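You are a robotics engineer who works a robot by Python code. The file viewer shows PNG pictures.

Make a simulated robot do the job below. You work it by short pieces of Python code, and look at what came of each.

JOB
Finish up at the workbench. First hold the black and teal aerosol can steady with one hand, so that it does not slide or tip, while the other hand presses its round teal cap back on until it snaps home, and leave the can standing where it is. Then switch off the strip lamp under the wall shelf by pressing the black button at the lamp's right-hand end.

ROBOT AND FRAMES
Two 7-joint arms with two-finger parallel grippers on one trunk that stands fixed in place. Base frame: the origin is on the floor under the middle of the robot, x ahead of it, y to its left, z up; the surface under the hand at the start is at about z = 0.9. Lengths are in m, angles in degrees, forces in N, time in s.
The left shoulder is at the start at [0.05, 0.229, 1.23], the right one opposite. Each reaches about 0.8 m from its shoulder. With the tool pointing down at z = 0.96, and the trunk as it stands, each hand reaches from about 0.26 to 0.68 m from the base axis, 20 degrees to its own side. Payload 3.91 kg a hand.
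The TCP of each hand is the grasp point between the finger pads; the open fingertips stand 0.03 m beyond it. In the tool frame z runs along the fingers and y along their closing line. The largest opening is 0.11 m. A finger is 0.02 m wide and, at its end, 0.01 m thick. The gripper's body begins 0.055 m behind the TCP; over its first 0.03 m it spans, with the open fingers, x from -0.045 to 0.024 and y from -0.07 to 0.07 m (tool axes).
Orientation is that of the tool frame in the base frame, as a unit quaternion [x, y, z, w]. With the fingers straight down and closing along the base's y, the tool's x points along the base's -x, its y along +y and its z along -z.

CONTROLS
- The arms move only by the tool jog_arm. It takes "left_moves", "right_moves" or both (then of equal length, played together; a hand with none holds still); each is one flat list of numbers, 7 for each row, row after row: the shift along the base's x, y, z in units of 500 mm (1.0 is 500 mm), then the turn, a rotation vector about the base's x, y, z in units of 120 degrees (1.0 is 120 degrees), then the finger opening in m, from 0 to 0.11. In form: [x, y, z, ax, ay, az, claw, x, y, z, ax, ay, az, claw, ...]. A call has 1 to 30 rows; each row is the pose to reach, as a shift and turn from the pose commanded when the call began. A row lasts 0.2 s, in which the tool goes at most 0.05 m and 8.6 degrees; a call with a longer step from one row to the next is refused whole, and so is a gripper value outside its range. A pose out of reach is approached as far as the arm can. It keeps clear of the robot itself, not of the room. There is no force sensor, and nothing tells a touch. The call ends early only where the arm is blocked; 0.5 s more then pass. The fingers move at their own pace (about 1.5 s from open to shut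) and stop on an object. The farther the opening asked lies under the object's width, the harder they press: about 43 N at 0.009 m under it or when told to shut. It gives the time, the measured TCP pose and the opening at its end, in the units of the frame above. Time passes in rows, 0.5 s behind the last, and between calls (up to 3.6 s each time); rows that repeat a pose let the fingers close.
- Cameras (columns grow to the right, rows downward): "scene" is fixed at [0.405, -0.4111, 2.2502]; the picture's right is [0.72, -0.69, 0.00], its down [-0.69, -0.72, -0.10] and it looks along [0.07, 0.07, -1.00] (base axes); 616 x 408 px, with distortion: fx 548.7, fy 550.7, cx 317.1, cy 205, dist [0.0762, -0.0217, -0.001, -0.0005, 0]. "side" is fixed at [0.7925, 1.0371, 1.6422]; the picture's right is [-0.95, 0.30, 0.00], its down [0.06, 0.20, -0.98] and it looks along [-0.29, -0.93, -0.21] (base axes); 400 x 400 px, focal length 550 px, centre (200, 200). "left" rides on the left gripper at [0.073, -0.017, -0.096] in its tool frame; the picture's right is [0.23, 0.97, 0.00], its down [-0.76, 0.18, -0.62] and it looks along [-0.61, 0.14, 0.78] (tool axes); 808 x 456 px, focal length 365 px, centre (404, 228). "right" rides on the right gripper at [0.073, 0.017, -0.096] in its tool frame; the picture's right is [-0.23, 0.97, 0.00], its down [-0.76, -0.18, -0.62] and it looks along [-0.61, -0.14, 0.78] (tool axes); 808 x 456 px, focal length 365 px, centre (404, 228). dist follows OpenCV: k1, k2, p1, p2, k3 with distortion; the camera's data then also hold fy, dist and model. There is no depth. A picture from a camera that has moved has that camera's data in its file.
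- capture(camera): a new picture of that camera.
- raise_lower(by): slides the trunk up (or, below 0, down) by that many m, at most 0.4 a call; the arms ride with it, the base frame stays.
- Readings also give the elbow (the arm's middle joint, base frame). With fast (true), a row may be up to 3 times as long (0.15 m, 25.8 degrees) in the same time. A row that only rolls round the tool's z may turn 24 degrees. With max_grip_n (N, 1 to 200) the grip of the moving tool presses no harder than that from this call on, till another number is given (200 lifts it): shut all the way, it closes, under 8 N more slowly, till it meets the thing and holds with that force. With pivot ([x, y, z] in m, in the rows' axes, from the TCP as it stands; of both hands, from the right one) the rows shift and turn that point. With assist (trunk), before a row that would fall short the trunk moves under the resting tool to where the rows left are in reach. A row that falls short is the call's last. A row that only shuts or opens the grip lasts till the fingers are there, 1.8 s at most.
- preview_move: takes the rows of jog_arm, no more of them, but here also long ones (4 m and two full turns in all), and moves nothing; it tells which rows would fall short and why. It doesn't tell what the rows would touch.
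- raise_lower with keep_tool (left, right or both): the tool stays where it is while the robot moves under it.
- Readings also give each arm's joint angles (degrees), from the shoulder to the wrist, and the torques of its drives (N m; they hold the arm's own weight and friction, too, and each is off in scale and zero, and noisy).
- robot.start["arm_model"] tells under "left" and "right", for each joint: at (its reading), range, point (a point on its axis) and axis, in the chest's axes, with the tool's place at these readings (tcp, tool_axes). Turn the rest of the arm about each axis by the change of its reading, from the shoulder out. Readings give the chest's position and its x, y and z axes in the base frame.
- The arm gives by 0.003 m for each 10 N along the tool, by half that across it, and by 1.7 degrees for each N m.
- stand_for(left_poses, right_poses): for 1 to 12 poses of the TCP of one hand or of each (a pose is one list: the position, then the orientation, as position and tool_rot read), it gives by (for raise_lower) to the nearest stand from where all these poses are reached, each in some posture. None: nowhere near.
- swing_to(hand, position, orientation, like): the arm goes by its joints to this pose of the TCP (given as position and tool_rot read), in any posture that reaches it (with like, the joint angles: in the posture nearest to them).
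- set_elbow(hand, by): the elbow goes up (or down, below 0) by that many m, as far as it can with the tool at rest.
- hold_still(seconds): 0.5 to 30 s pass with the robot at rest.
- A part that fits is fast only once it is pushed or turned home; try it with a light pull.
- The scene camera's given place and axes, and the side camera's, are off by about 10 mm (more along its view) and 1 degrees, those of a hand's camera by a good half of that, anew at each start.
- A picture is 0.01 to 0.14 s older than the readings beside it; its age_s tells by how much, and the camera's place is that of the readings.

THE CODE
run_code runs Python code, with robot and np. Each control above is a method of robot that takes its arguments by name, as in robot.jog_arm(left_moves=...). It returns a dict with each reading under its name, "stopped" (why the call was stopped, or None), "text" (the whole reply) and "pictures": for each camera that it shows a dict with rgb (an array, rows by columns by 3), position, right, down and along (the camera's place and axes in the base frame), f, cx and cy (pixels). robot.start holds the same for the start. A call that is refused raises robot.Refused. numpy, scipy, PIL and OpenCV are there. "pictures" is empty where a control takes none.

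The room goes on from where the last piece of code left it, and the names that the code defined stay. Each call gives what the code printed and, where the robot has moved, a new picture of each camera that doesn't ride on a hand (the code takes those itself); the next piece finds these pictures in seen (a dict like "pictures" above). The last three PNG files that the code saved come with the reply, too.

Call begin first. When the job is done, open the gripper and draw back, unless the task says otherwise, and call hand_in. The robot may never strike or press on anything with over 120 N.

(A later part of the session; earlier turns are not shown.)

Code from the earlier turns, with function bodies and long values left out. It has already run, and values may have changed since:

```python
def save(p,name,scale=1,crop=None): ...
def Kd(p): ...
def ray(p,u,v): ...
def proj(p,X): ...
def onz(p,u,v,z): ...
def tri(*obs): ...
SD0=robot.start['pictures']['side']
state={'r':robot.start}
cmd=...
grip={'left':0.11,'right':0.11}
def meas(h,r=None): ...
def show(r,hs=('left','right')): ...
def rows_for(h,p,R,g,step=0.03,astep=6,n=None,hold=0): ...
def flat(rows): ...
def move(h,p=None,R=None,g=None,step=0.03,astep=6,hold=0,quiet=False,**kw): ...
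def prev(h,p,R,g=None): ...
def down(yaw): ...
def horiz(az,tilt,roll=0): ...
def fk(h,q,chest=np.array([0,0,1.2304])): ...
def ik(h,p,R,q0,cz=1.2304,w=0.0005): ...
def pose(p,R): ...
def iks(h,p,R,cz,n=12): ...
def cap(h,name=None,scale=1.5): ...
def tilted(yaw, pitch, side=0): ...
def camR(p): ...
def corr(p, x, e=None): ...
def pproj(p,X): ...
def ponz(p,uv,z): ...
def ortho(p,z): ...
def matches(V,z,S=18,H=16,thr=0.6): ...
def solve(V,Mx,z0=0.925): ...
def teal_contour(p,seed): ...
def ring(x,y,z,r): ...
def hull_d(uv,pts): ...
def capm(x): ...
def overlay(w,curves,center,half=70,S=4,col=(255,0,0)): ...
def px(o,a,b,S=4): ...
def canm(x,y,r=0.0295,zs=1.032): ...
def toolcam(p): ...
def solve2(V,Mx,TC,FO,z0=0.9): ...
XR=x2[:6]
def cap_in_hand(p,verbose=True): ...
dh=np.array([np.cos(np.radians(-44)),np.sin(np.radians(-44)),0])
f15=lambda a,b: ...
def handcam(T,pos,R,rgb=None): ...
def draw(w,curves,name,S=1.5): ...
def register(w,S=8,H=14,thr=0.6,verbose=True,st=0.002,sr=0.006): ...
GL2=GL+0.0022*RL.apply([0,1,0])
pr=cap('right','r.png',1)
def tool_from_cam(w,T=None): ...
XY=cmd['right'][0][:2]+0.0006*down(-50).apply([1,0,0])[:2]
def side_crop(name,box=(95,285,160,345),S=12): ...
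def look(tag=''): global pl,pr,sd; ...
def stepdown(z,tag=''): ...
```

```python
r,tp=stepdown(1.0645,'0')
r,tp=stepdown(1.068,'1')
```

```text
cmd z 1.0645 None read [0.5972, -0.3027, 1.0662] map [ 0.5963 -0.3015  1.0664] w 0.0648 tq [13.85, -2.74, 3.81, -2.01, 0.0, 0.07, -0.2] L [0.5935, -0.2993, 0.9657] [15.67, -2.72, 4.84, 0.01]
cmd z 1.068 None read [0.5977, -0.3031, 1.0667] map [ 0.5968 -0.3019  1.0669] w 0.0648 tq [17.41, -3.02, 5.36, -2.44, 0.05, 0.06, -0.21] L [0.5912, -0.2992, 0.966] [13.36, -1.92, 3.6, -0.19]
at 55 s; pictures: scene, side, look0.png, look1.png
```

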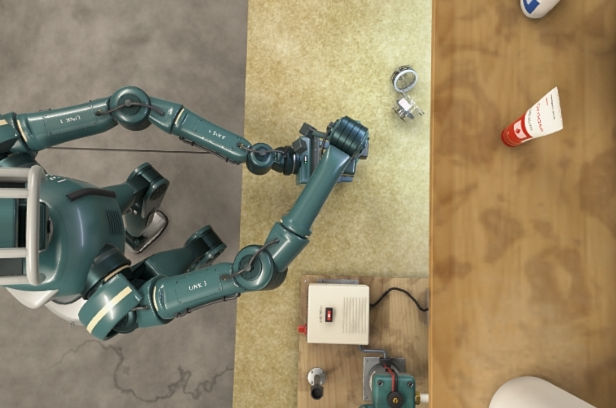

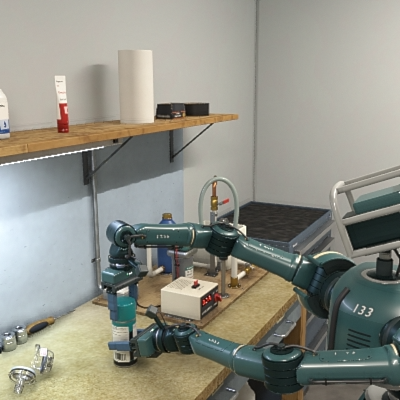

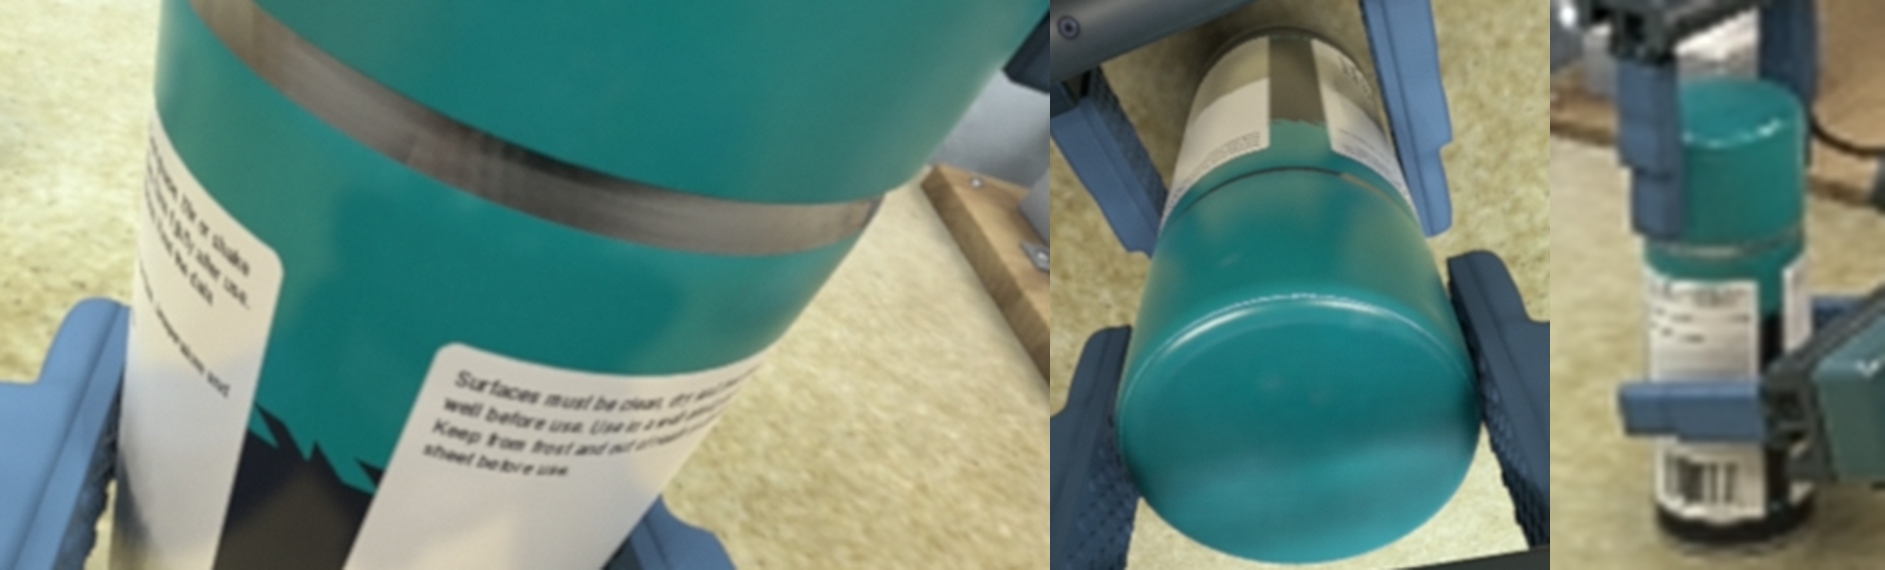

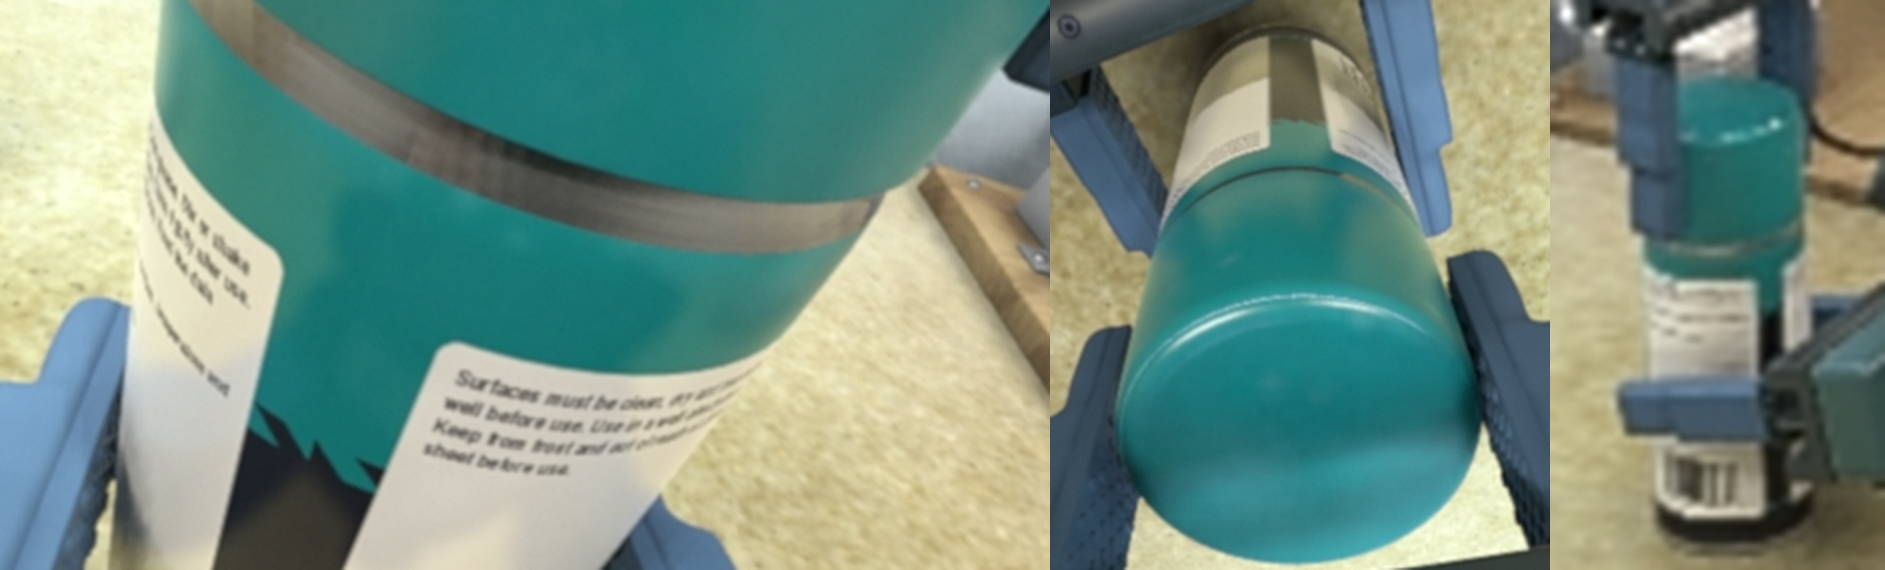

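```python
def jac(h,q,cz=1.0934):
    ch=np.array([0,0,cz]);p0,R0_,_=fk(h,np.array(q,float),ch);J=np.zeros((6,7))
    for i in range(7):
        d=np.array(q,float);d[i]+=0.01;p1,R1,_=fk(h,d,ch)
        J[:3,i]=(p1-p0)/np.radians(0.01);J[3:,i]=(R1*R0_.inv()).as_rotvec()/np.radians(0.01)
    return J
J=jac('right',state['r']['right_joint angles']);print(J[:3])
t0=np.array([14.75,-2.2,4.2,-1.5,0,-0.11,-0.02])
for t in ([11.78,-2.07,3.28,-0.56,0.21,-0.08,0.0],[3.59,-1.96,0.06,0.78,0.41,-0.12,0.02],[-3.2,-2.06,-2.82,1.94,0.52,0.2,-0.11],[13.85,-2.74,3.81,-2.01,0.0,0.07,-0.2],[17.41,-3.02,5.36,-2.44,0.05,0.06,-0.21]):
    d=np.array(t)-t0;print(np.linalg.lstsq(J[:3].T,d,rcond=None)[0],d[[0,2,3]]/J[2,[0,2,3]])
r,tp=stepdown(1.0645,'0')
```

```text
[[ 0.0231 -0.0678  0.0379 -0.0932 -0.0501 -0.1831  0.    ]
 [ 0.     -0.4895  0.2152  0.236   0.1806 -0.0508  0.    ]
 [ 0.5475 -0.0306  0.2071 -0.097  -0.0012 -0.0005 -0.    ]]
[-1.0968  0.5687 -5.3767] [-5.4248 -4.4419 -9.6883]
[ -0.6235   0.96   -20.43  ] [-20.384  -19.9886 -23.4993]
[ -1.472    1.436  -32.9348] [-32.786  -33.8936 -35.4551]
[ 1.1902  0.2249 -1.5682] [-1.6439 -1.883   5.2564]
[0.8649 0.6115 4.9943] [4.8585 5.6007 9.6883]
cmd z 1.0645 None read [0.5973, -0.3027, 1.0662] map [ 0.5965 -0.3015  1.0664] w 0.0648 tq [13.15, -2.26, 3.73, -1.37, 0.08, -0.31, -0.14] L [0.5925, -0.2991, 0.9654] [14.06, -2.49, 4.87, -0.02]
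at 56 s; pictures: scene, side, look0.png
```

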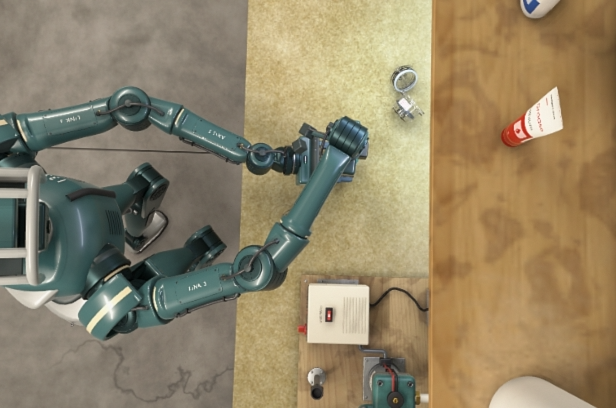

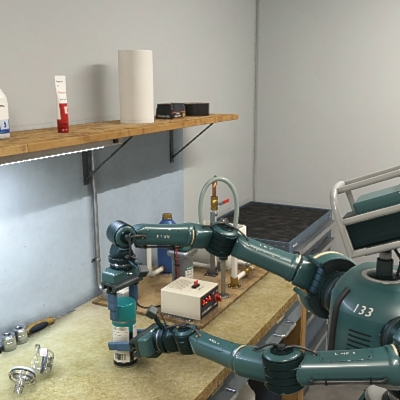

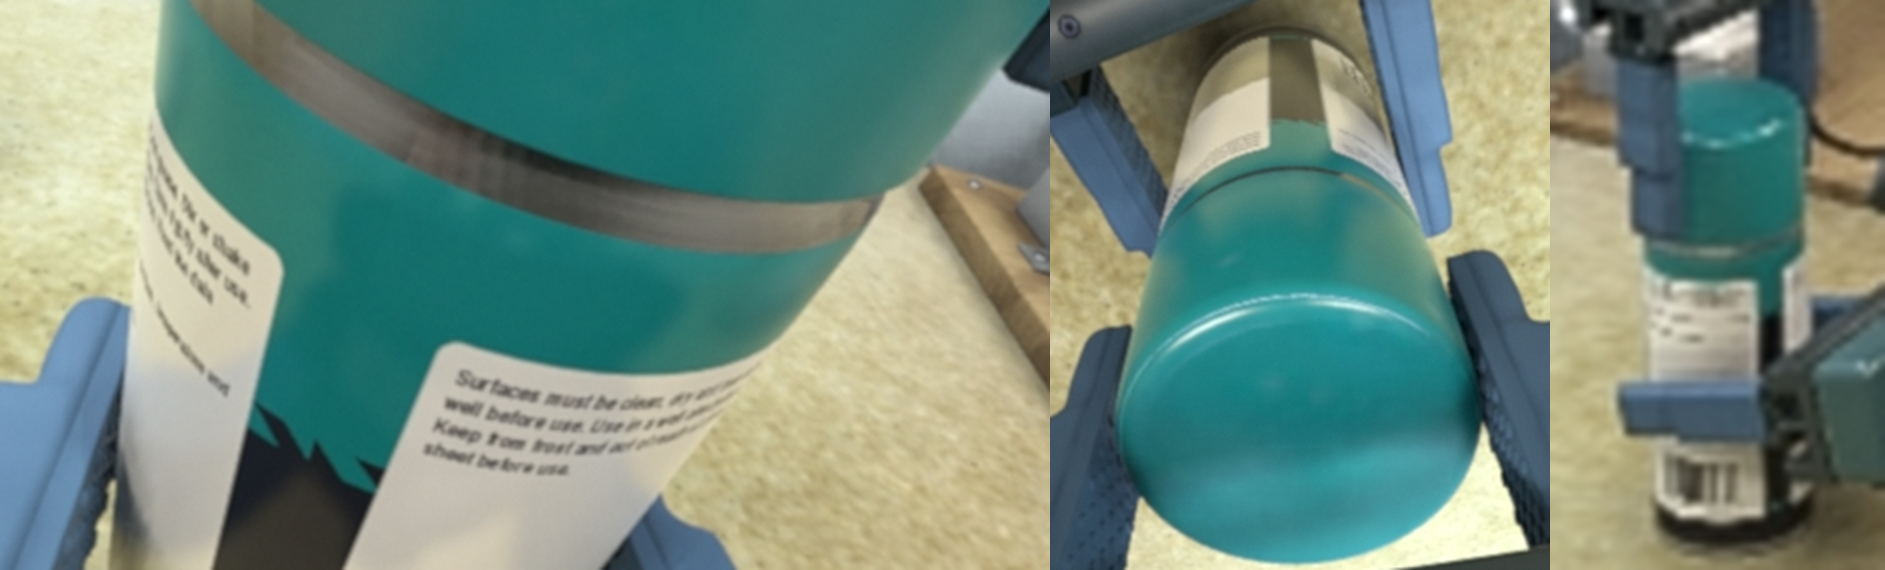

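```python
r=move('right',g=0.085,hold=2,quiet=True)
look('0')
r=move('right',[*XY,1.114],step=0.01,quiet=True)
r=move('right',g=0.02,hold=2)
r,tp=stepdown(1.106,'1')
r,tp=stepdown(1.098,'2')
```

```text
t 60.7 stopped None chest [0.0007, -0.0005, 1.0892]
right [ 0.5972 -0.3035  1.1134] err mm [ 0.4  0.3 -0.6] rot err [ 0.1  -0.05 -0.16] w 0.02 
   q [116.9, 24.4, -107.9, 36.6, -70.4, 105.8, -118.7] elbow [0.3099, -0.3394, 1.2141] 
   tq [15.09, -2.77, 3.46, -1.61, 0.0, -0.04, -0.05]
cmd z 1.106 None read [0.5974, -0.3044, 1.1073] map [ 0.5962 -0.3025  1.1071] w 0.02 tq [15.0, -2.14, 3.54, -1.58, -0.01, -0.1, 0.0] L [0.5924, -0.2993, 0.9653] [14.48, -1.11, 4.68, -0.02]
cmd z 1.098 None read [0.5973, -0.3032, 1.1049] map [ 0.596  -0.3019  1.106 ] w 0.0201 tq [7.97, -3.05, 1.88, 0.3, 0.59, -0.25, 0.02] L [0.5923, -0.2991, 0.9653] [15.02, -2.02, 5.43, 0.3]
at 64 s; pictures: scene, side, look0.png, look1.png, look2.png
```

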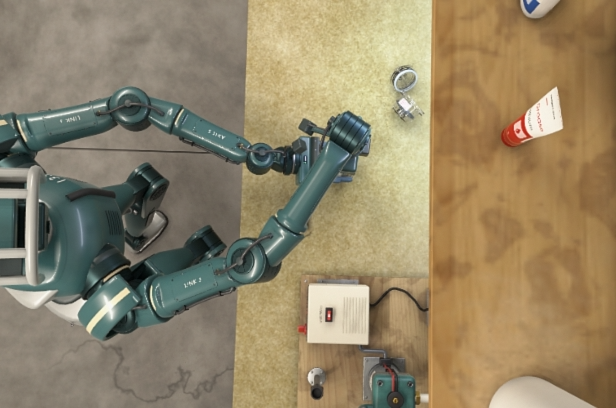

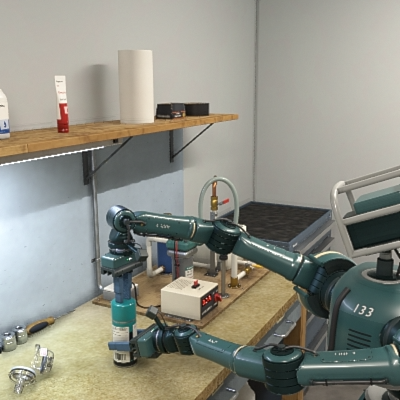

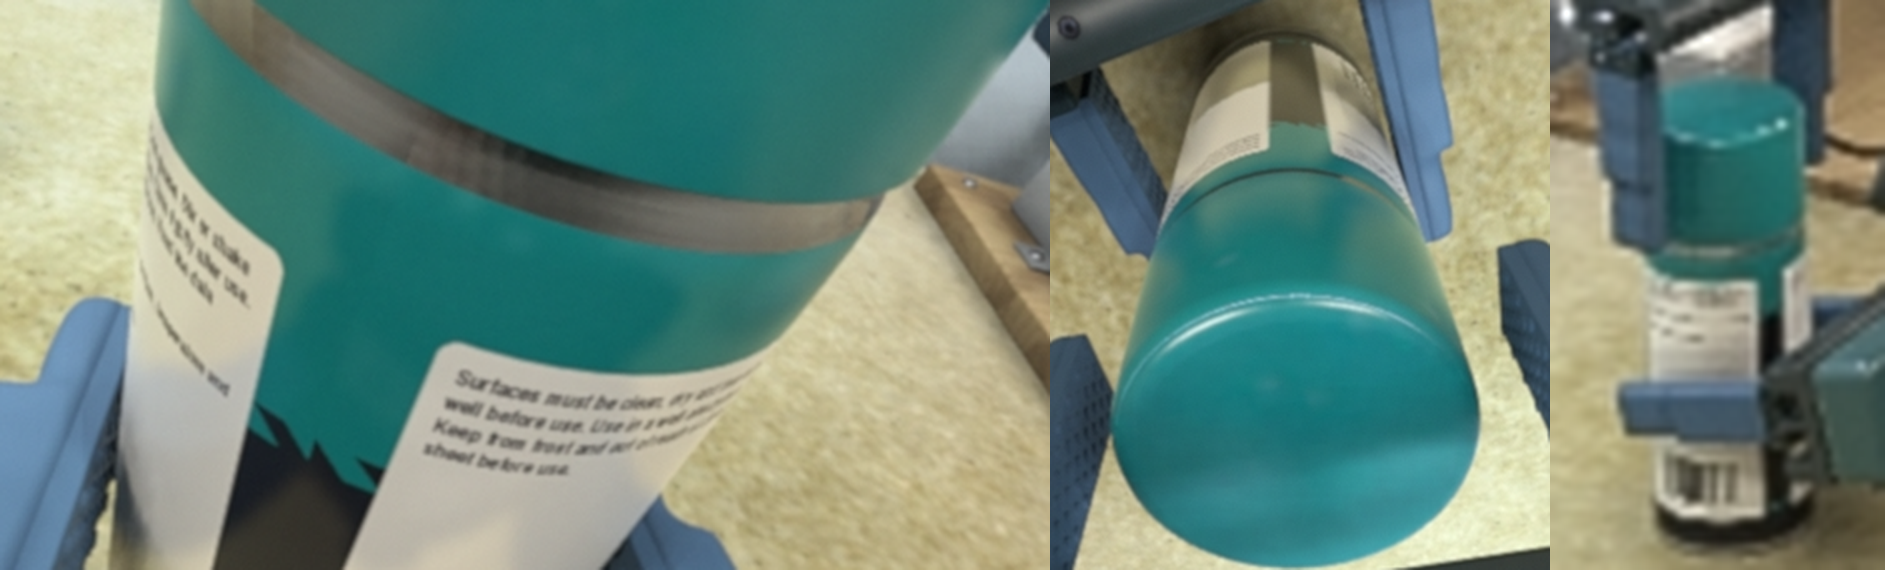

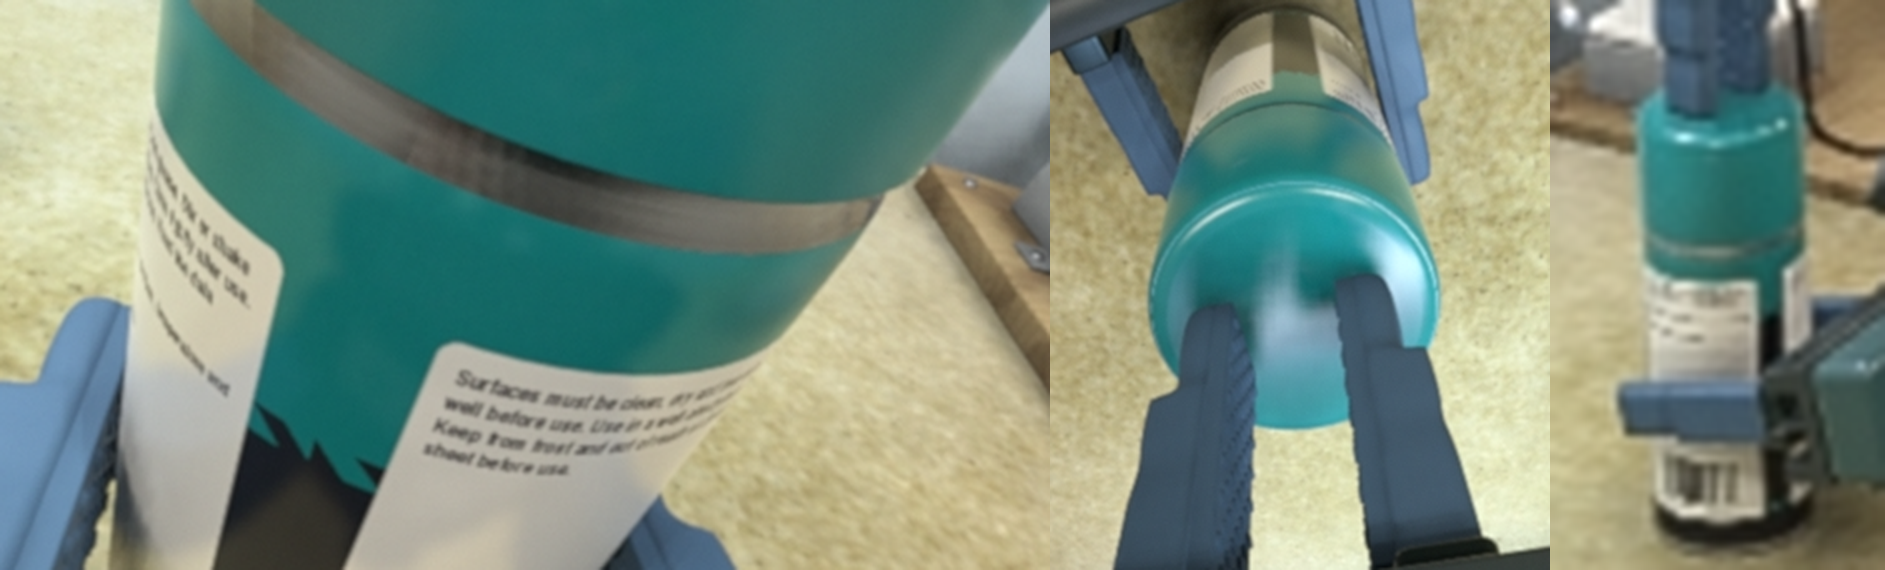

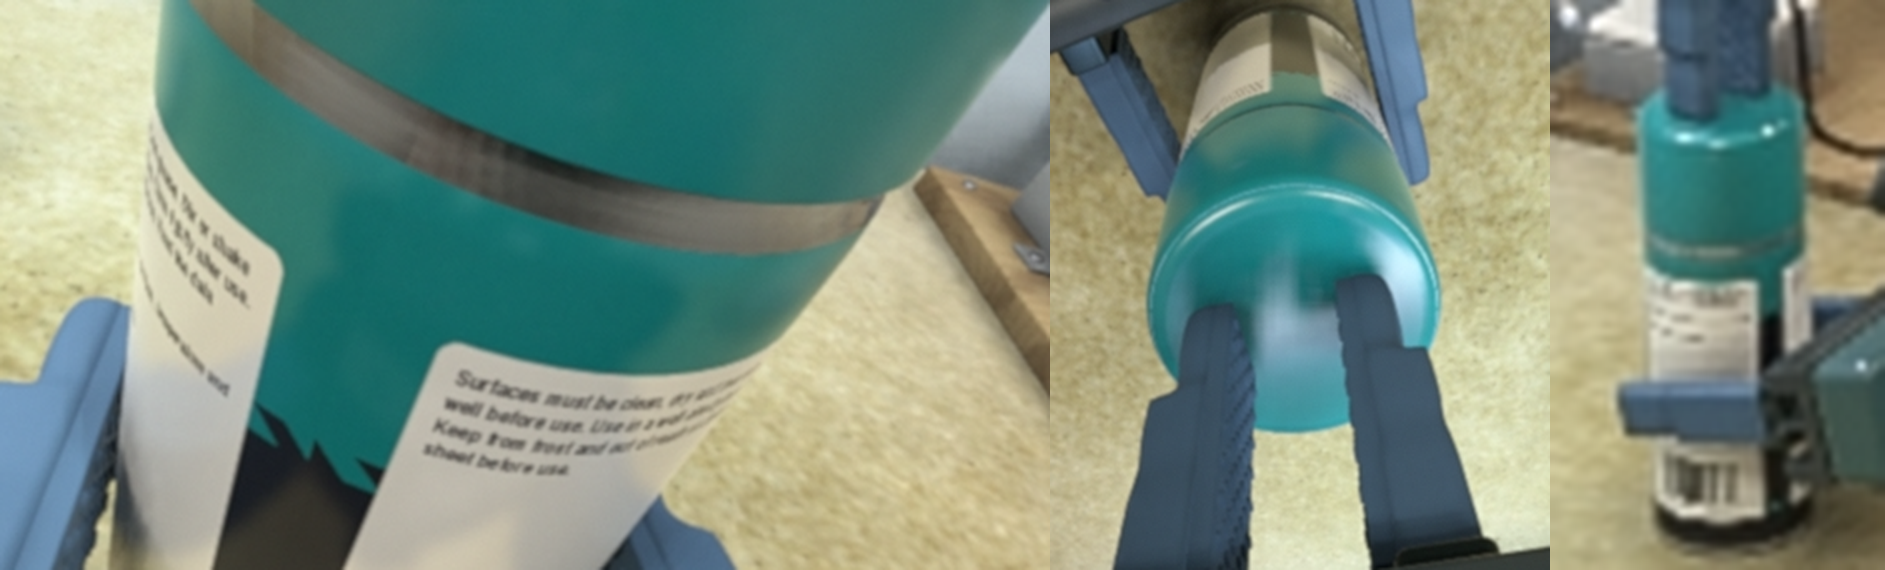

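```python
for i,z in enumerate((1.088,1.080,1.074)):
    r,tp=stepdown(z,str(i))
    print('F',(15.0-r['right_joint torques'][0])/0.5475)
    if r['stopped']: print(r['text']);break
```

```text
cmd z 1.088 None read [0.5951, -0.3032, 1.1057] map [ 0.5946 -0.3014  1.1059] w 0.0201 tq [-1.34, -2.24, -1.18, 2.0, 0.78, 0.3, -0.01] L [0.592, -0.3, 0.966] [16.26, -3.09, 5.7, 0.34]
F 29.84474885844749
cmd z 1.08 None read [0.5946, -0.3023, 1.1044] map [ 0.5938 -0.3011  1.1059] w 0.0201 tq [-8.85, -2.32, -3.57, 3.39, 1.03, 0.19, 0.06] L [0.5917, -0.2997, 0.966] [16.95, -3.46, 6.57, 0.77]
F 43.561643835616444
cmd z 1.074 None read [0.5941, -0.3015, 1.1055] map [ 0.5928 -0.3006  1.1059] w 0.0197 tq [-13.96, -2.12, -5.52, 4.76, 1.29, 0.34, 0.06] L [0.5916, -0.2981, 0.9657] [17.55, -3.68, 6.56, 0.81]
F 52.89497716894977
at 68 s; pictures: scene, side, look0.png, look1.png, look2.png
```

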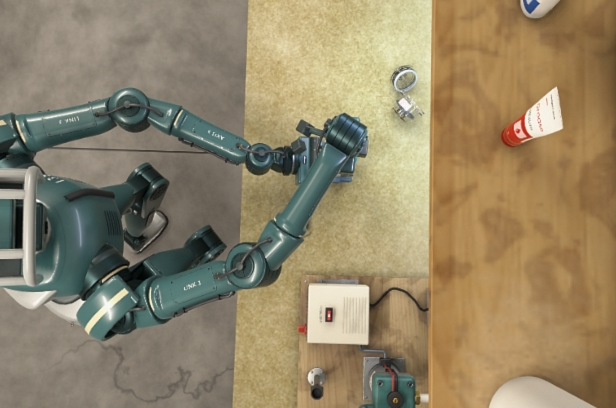

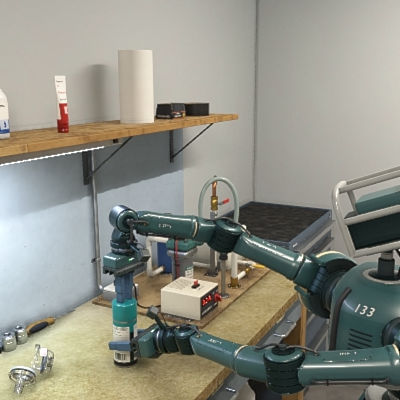

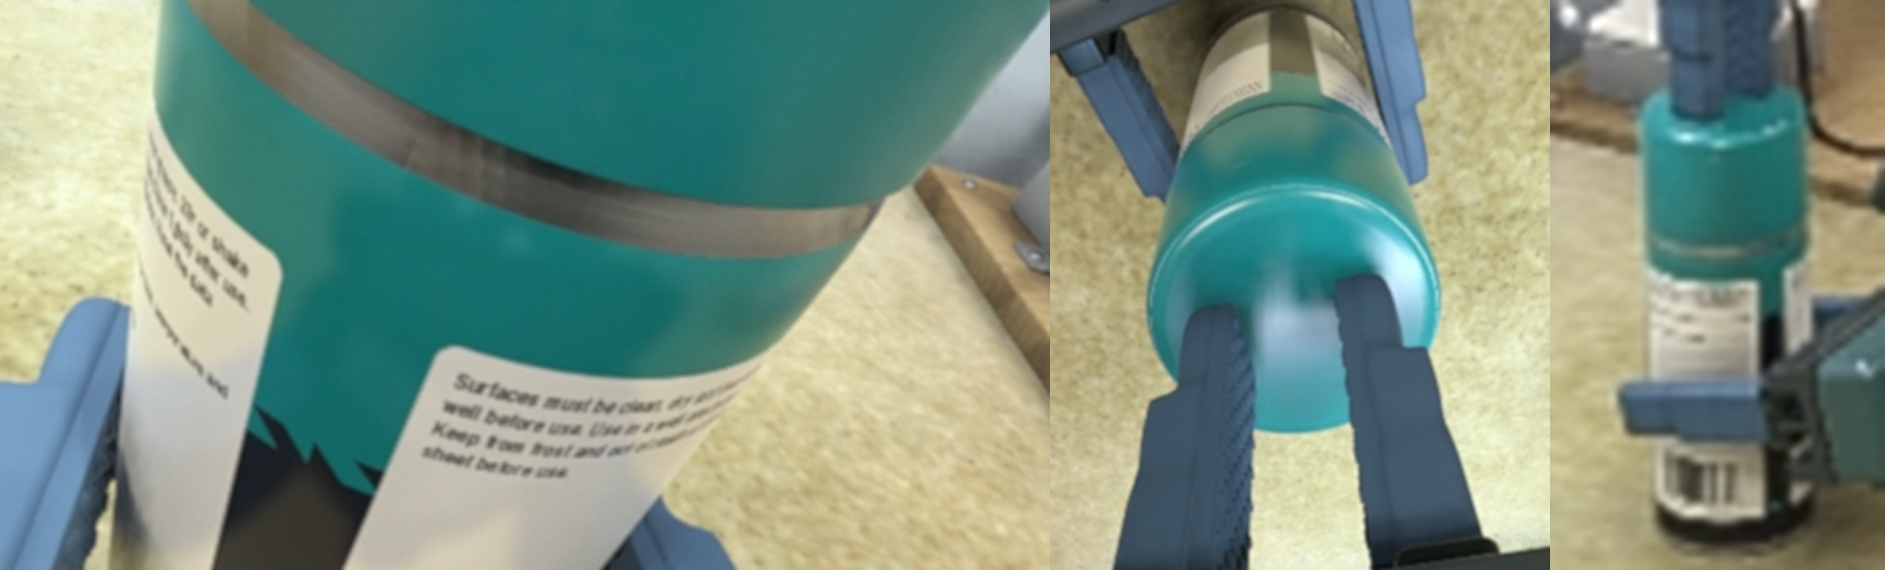

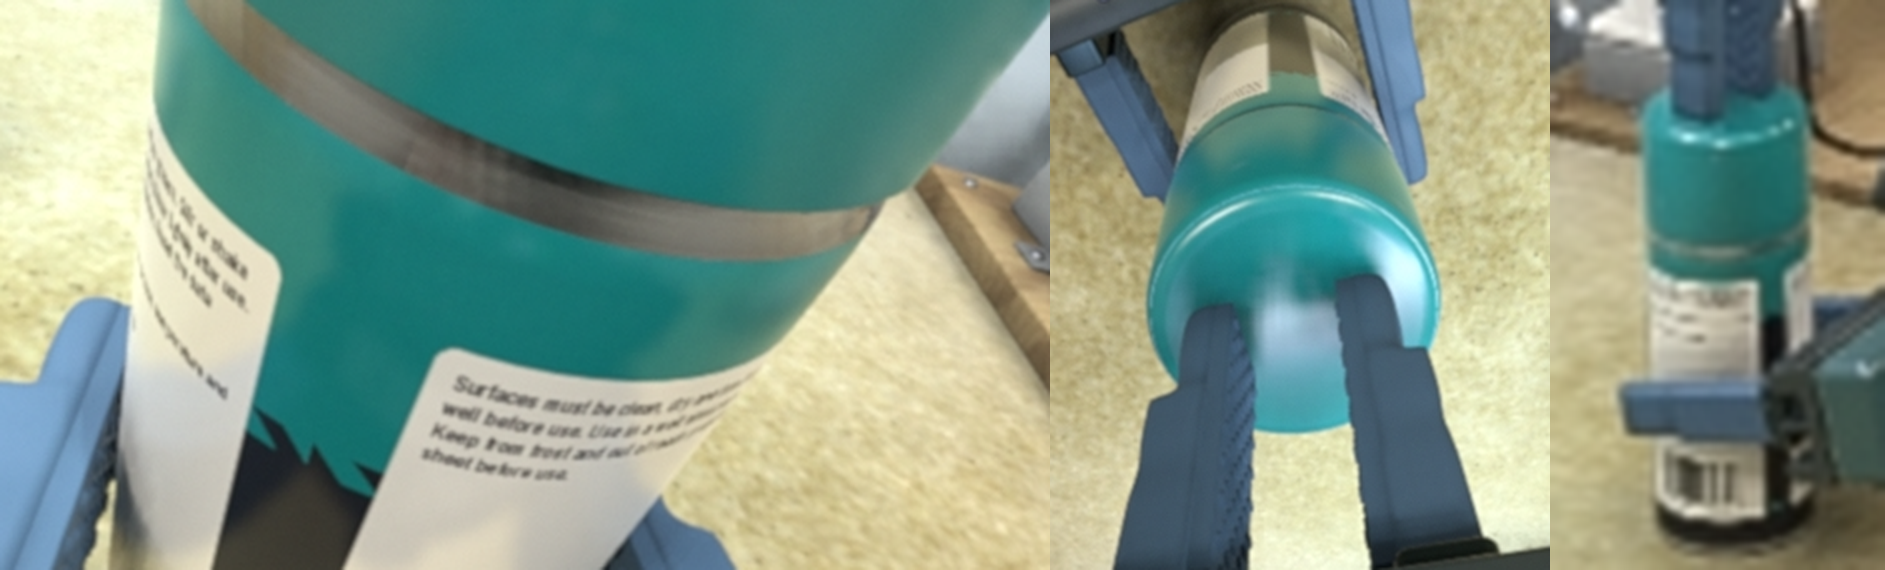

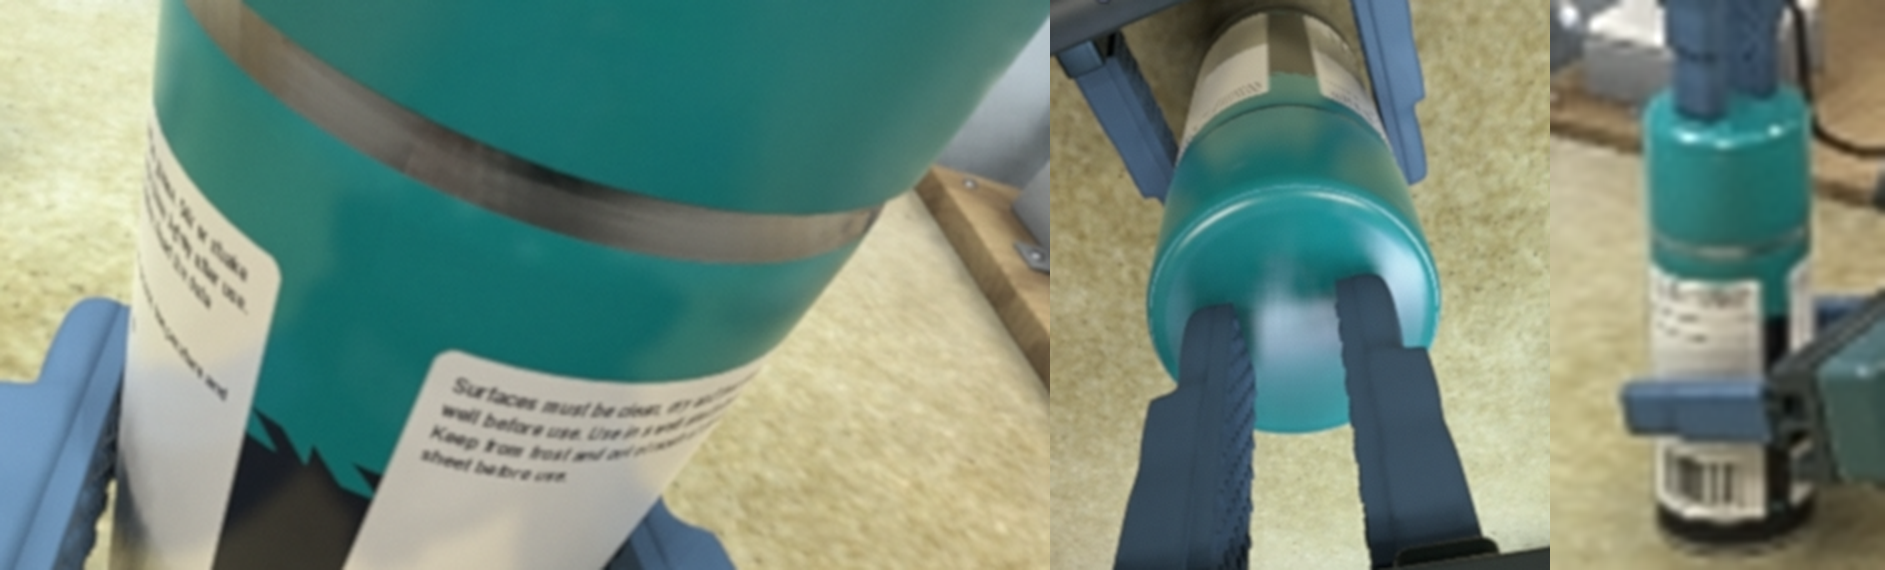

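```python
r=robot.jog_arm(right_moves=flat(rows_for('right',np.array([*XY,1.108]),cmd['right'][1],grip['right'],0.004)));state['r']=r;cmd['right'][0]=np.array([*XY,1.108])
r=move('right',[*XY,1.123],step=0.008)
look('0')
r=move('right',[0.49,-0.34,1.15],step=0.02)
r=move('left',g=0.075,hold=2,quiet=True)
r=move('left',g=0.11,hold=1)
look('1')
```

```text
t 70.7 stopped None chest [-0.0002, -0.0011, 1.0899]
right [ 0.5962 -0.3031  1.1234] err mm [-0.6  0.7  0.4] rot err [-0.05 -0.1  -0.31] w 0.0197 
   q [117.2, 23.0, -106.9, 33.7, -71.2, 107.4, -120.0] elbow [0.3117, -0.334, 1.2158] 
   tq [14.82, -1.73, 3.09, -1.62, -0.07, -0.14, 0.03]
t 72.4 stopped None chest [-0.0004, 0.0004, 1.0904]
right [ 0.4916 -0.3391  1.1503] err mm [1.6 0.9 0.3] rot err [-0.05 -0.1  -0.31] w 0.0197 
   q [131.0, 46.3, -109.5, 71.9, -67.0, 108.9, -105.0] elbow [0.2235, -0.4404, 1.2353] 
   tq [11.36, -5.6, 5.39, -2.3, 0.1, 0.03, -0.1]
t 74.3 stopped None chest [-0.0006, 0.0004, 1.0904]
left [ 0.5926 -0.2988  0.9662] err mm [ 0.5  0.2 -0.1] rot err [ 0.3   0.1  -0.06] w 0.1097 
   q [82.3, -21.4, -96.6, 45.7, 12.8, -23.8, -101.1] elbow [0.3289, 0.0988, 1.0484] 
   tq [14.26, -1.7, 4.45, -0.06, -0.42, 0.17, 0.02]
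at 74 s; pictures: scene, side, look0.png, look1.png
```

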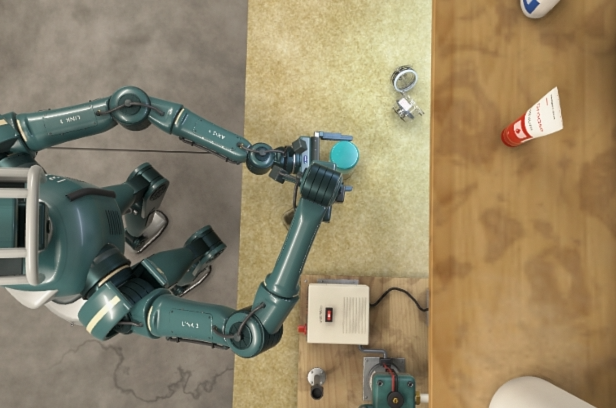

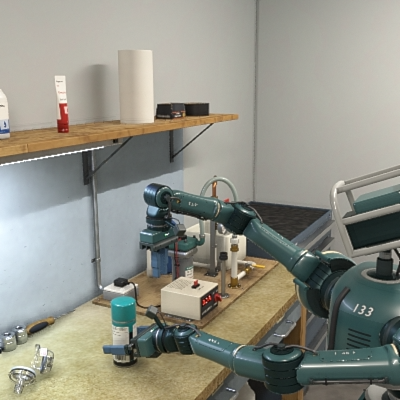

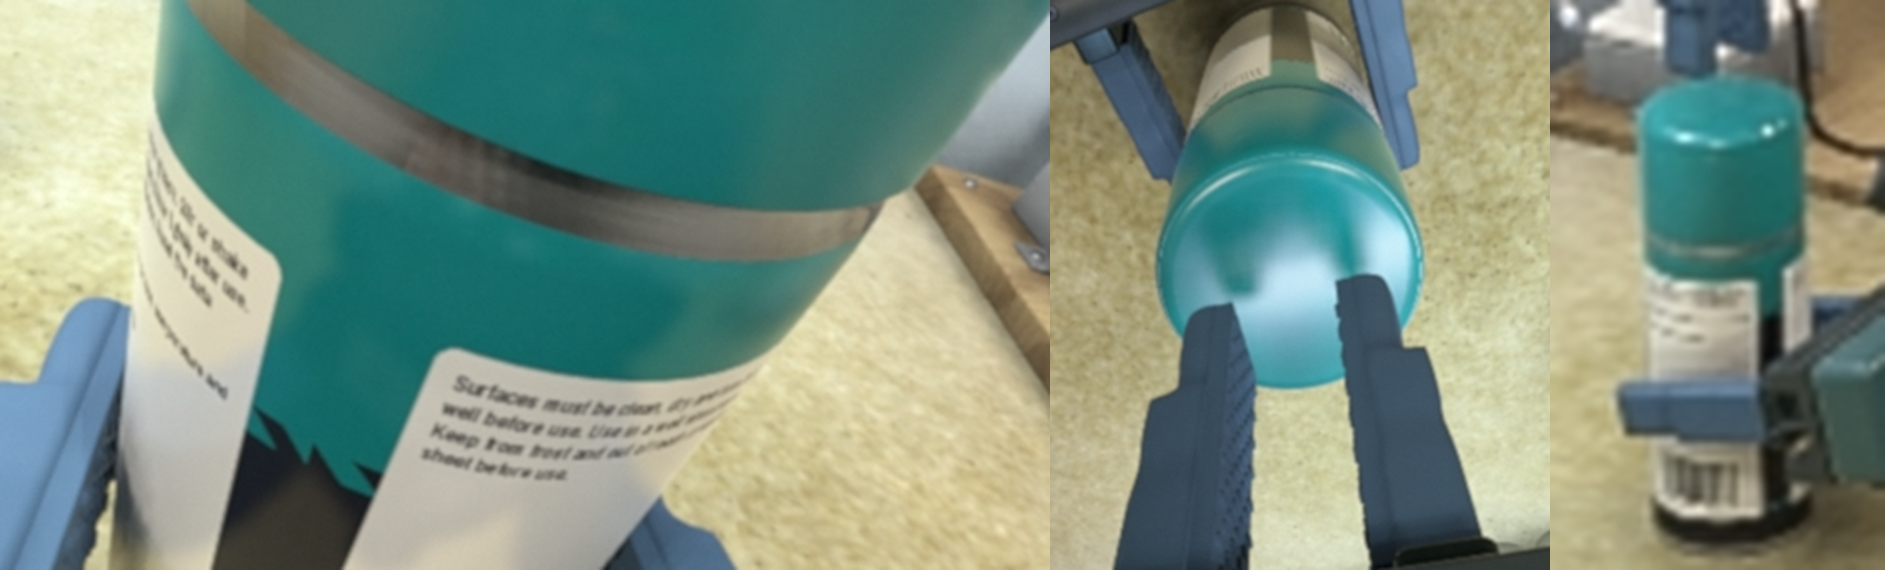

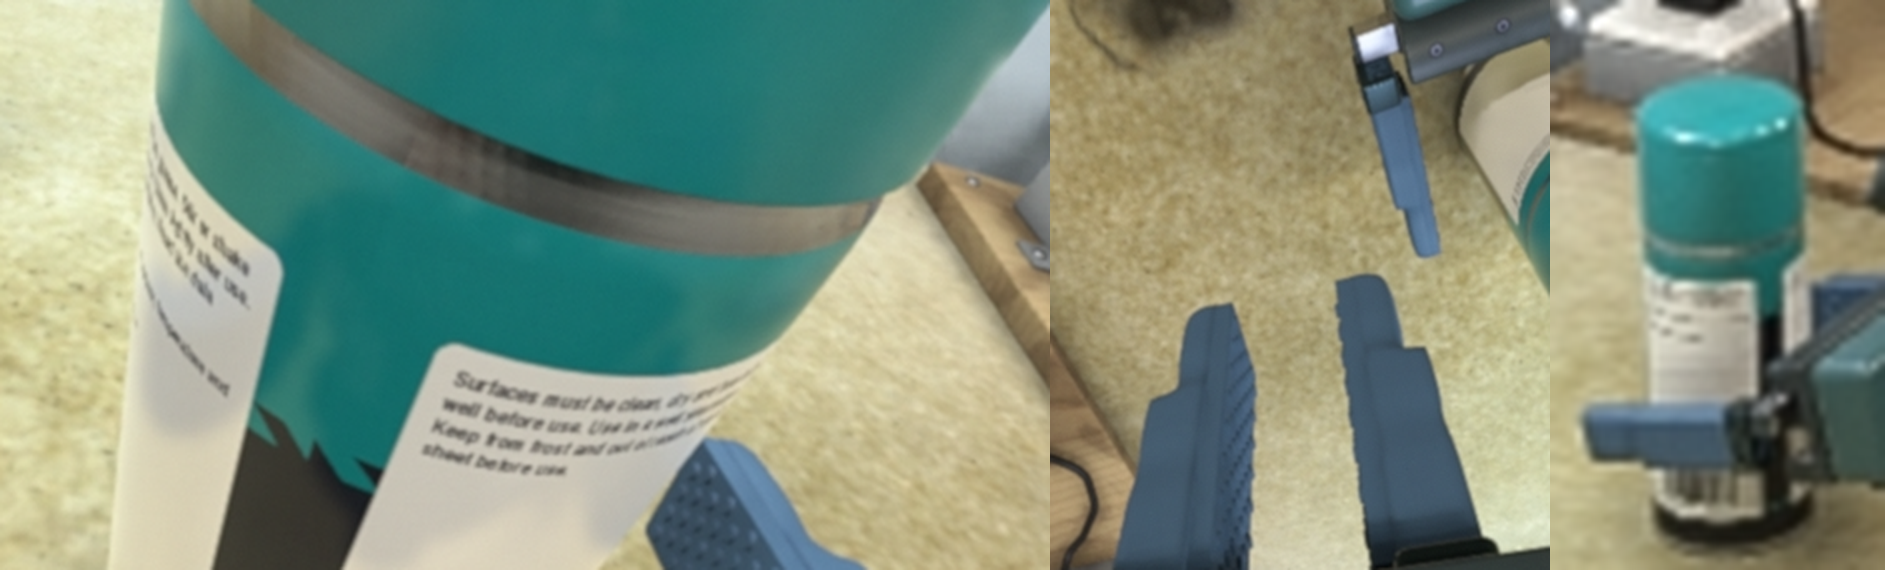

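```python
r=move('left',GL2-0.11*dh+[0,0,0.015],step=0.015,quiet=True)
r=move('left',[0.46,-0.05,1.08],step=0.03,quiet=True)
pl=cap('left','l.png',1)
prev('left',[0.50,0.16,1.08],horiz(-15,13))
r=move('left',[0.50,0.16,1.08],horiz(-15,13),step=0.03)
r=move('right',[0.42,-0.30,1.15],step=0.03,quiet=True)
r=robot.raise_lower(by=0.14);state['r']=r
for h in cmd: cmd[h][0]=cmd[h][0]+[0,0,0.14]
show(r)
```

```text
every row is in reach
t 80.4 stopped None chest [0.0006, -0.0004, 1.087]
left [0.5006 0.1603 1.0783] err mm [ 0.6  0.3 -1.7] rot err [-0.02 -0.14 -0.13] w 0.1097 
   q [95.5, 60.8, -88.2, 134.3, 23.2, -60.3, -100.9] elbow [0.2176, 0.4926, 1.1046] 
   tq [9.67, -1.11, 5.68, -1.14, -0.89, 0.07, 0.06]
t 83.7 stopped None chest [0.0002, -0.0001, 1.2313]
left [0.5002 0.1597 1.2194] err mm [ 0.2 -0.3 -0.6] rot err [-0.    0.02 -0.13] w 0.1097 
   q [96.0, 60.8, -89.4, 134.3, 22.5, -60.1, -100.1] elbow [0.2178, 0.4904, 1.2504] 
   tq [9.87, -0.48, 5.94, -1.09, -0.79, 0.11, -0.02]
right [ 0.4186 -0.3     1.2889] err mm [-1.4  0.  -1.1] rot err [ 0.    0.   -0.31] w 0.0197 
   q [136.9, 53.1, -108.0, 92.5, -61.4, 108.9, -90.0] elbow [0.1904, -0.4656, 1.3736] 
   tq [9.97, -6.06, 5.52, -2.65, 0.09, 0.05, -0.09]
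at 84 s; pictures: scene, side, l.png
```

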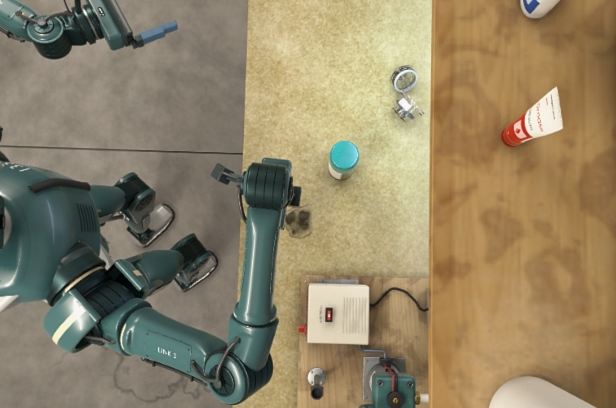

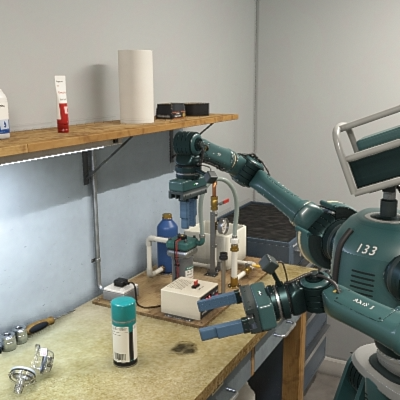

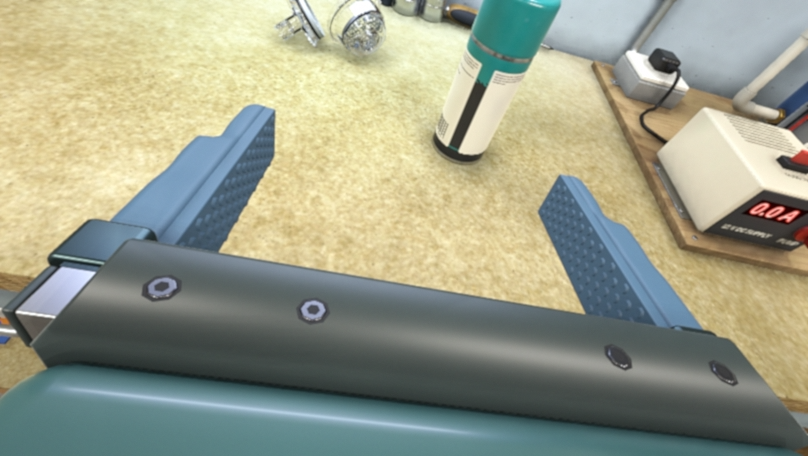

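```python
nW=np.array([0.708,-0.706,0]);tW=np.array([0.706,0.708,0])
o,d=ray(SD0,115.2,140.6)
for dist in (0.74,0.78,0.82,0.86): print(dist,o+d*(dist-o@nW)/(d@nW))
P,R=np.array([0.47,-0.39,1.36]),tilted(-45,85)
prev('right',P,R)
q,e,pts=ik('right',P,R,np.array(state['r']['right_joint angles']),1.23,w=0.01);print(np.round(q),e,pts[3],pts[5])
```

```text
0.74 [ 0.5647 -0.4818  1.49  ]
0.78 [ 0.5547 -0.5485  1.4834]
0.82 [ 0.5447 -0.6152  1.4767]
0.86 [ 0.5347 -0.6819  1.47  ]
every row is in reach
[ 148.   61. -126.  124. -145.  100.  -90.] 0.00012817930828208415 [ 0.1489 -0.491   1.3644] [ 0.3362 -0.2561  1.3766]
at 84 s; pictures: scene, side
```

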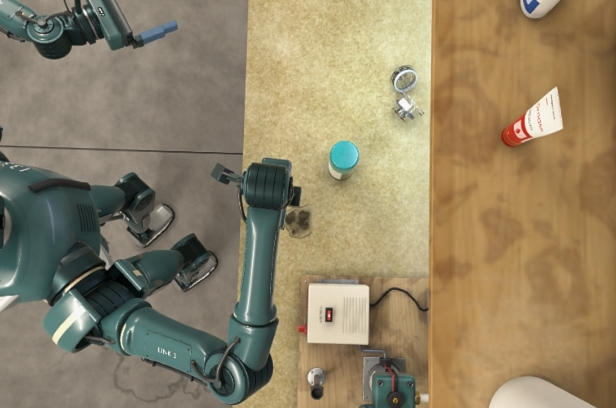

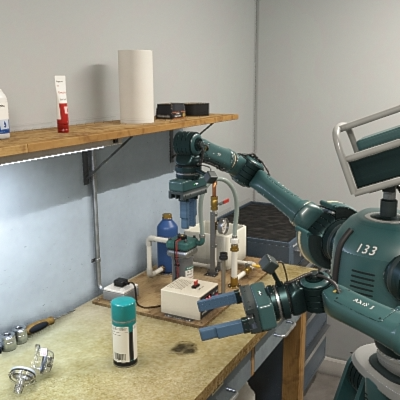

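```python
r=move('right',P,R,g=0.06)
pa=cap('right','r.png')
```

```text
t 87.2 stopped None chest [0.0006, 0.0003, 1.2306]
right [ 0.4681 -0.3876  1.3588] err mm [-1.9  2.4 -1.2] rot err [-0.28 -0.15  0.15] w 0.0599 
   q [148.7, 60.1, -127.1, 124.3, -144.6, 99.7, -88.6] elbow [0.1467, -0.4894, 1.3658] 
   tq [8.24, -6.45, 5.09, -2.98, -1.02, 0.05, 0.01]
at 87 s; pictures: scene, side, r.png
```

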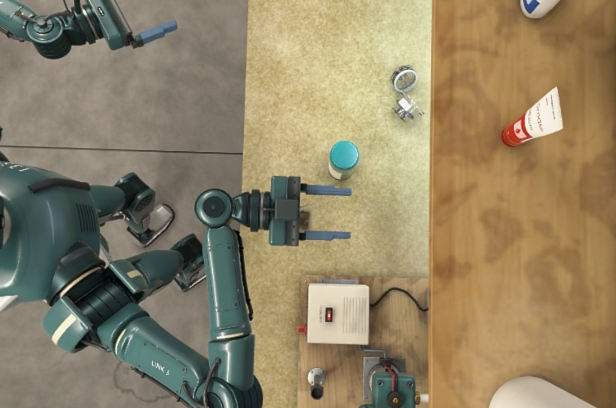

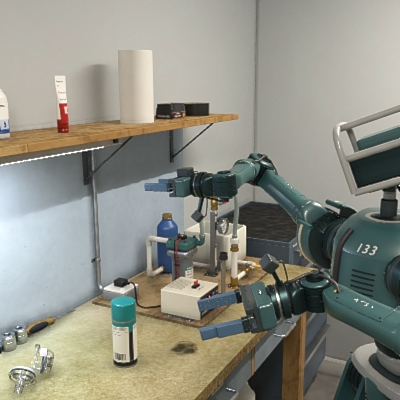

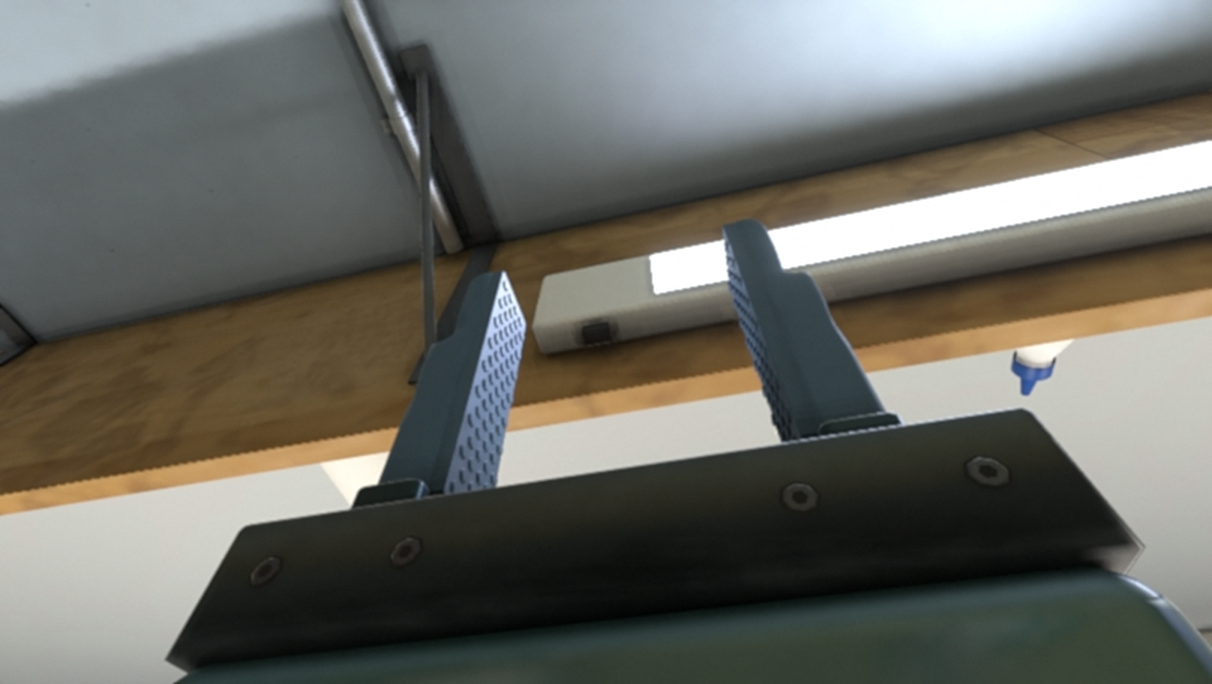

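```python
r=move('right',P+[0,0,0.08]+0.03*tW+0.01*nW,tilted(-45,90),g=0.11,hold=2);pb=cap('right','b.png')
r=move('right',P+[0,0,0.08]-0.06*tW+0.02*nW,tilted(-45,90));pc=cap('right','c.png')
```

```text
t 88.3 stopped None chest [0.0006, -0.0001, 1.2306]
right [ 0.4974 -0.3758  1.4413] err mm [-0.9  0.   1.3] rot err [ 0.01 -0.18 -0.15] w 0.1098 
   q [149.7, 51.5, -122.5, 111.3, -143.0, 96.0, -94.7] elbow [0.1612, -0.4627, 1.404] 
   tq [8.94, -5.84, 4.92, -3.05, -1.04, -0.22, 0.0]
t 89.5 stopped None chest [0.0008, 0.0003, 1.2308]
right [ 0.4408 -0.4448  1.4389] err mm [-1.   1.8 -1.1] rot err [-0.03 -0.07  0.1 ] w 0.1098 
   q [152.4, 70.6, -116.7, 119.9, -148.3, 94.8, -108.7] elbow [0.1125, -0.5179, 1.3323] 
   tq [6.84, -8.39, 5.16, -2.47, -0.97, -0.29, -0.03]
at 89 s; pictures: scene, side, b.png, c.png
```

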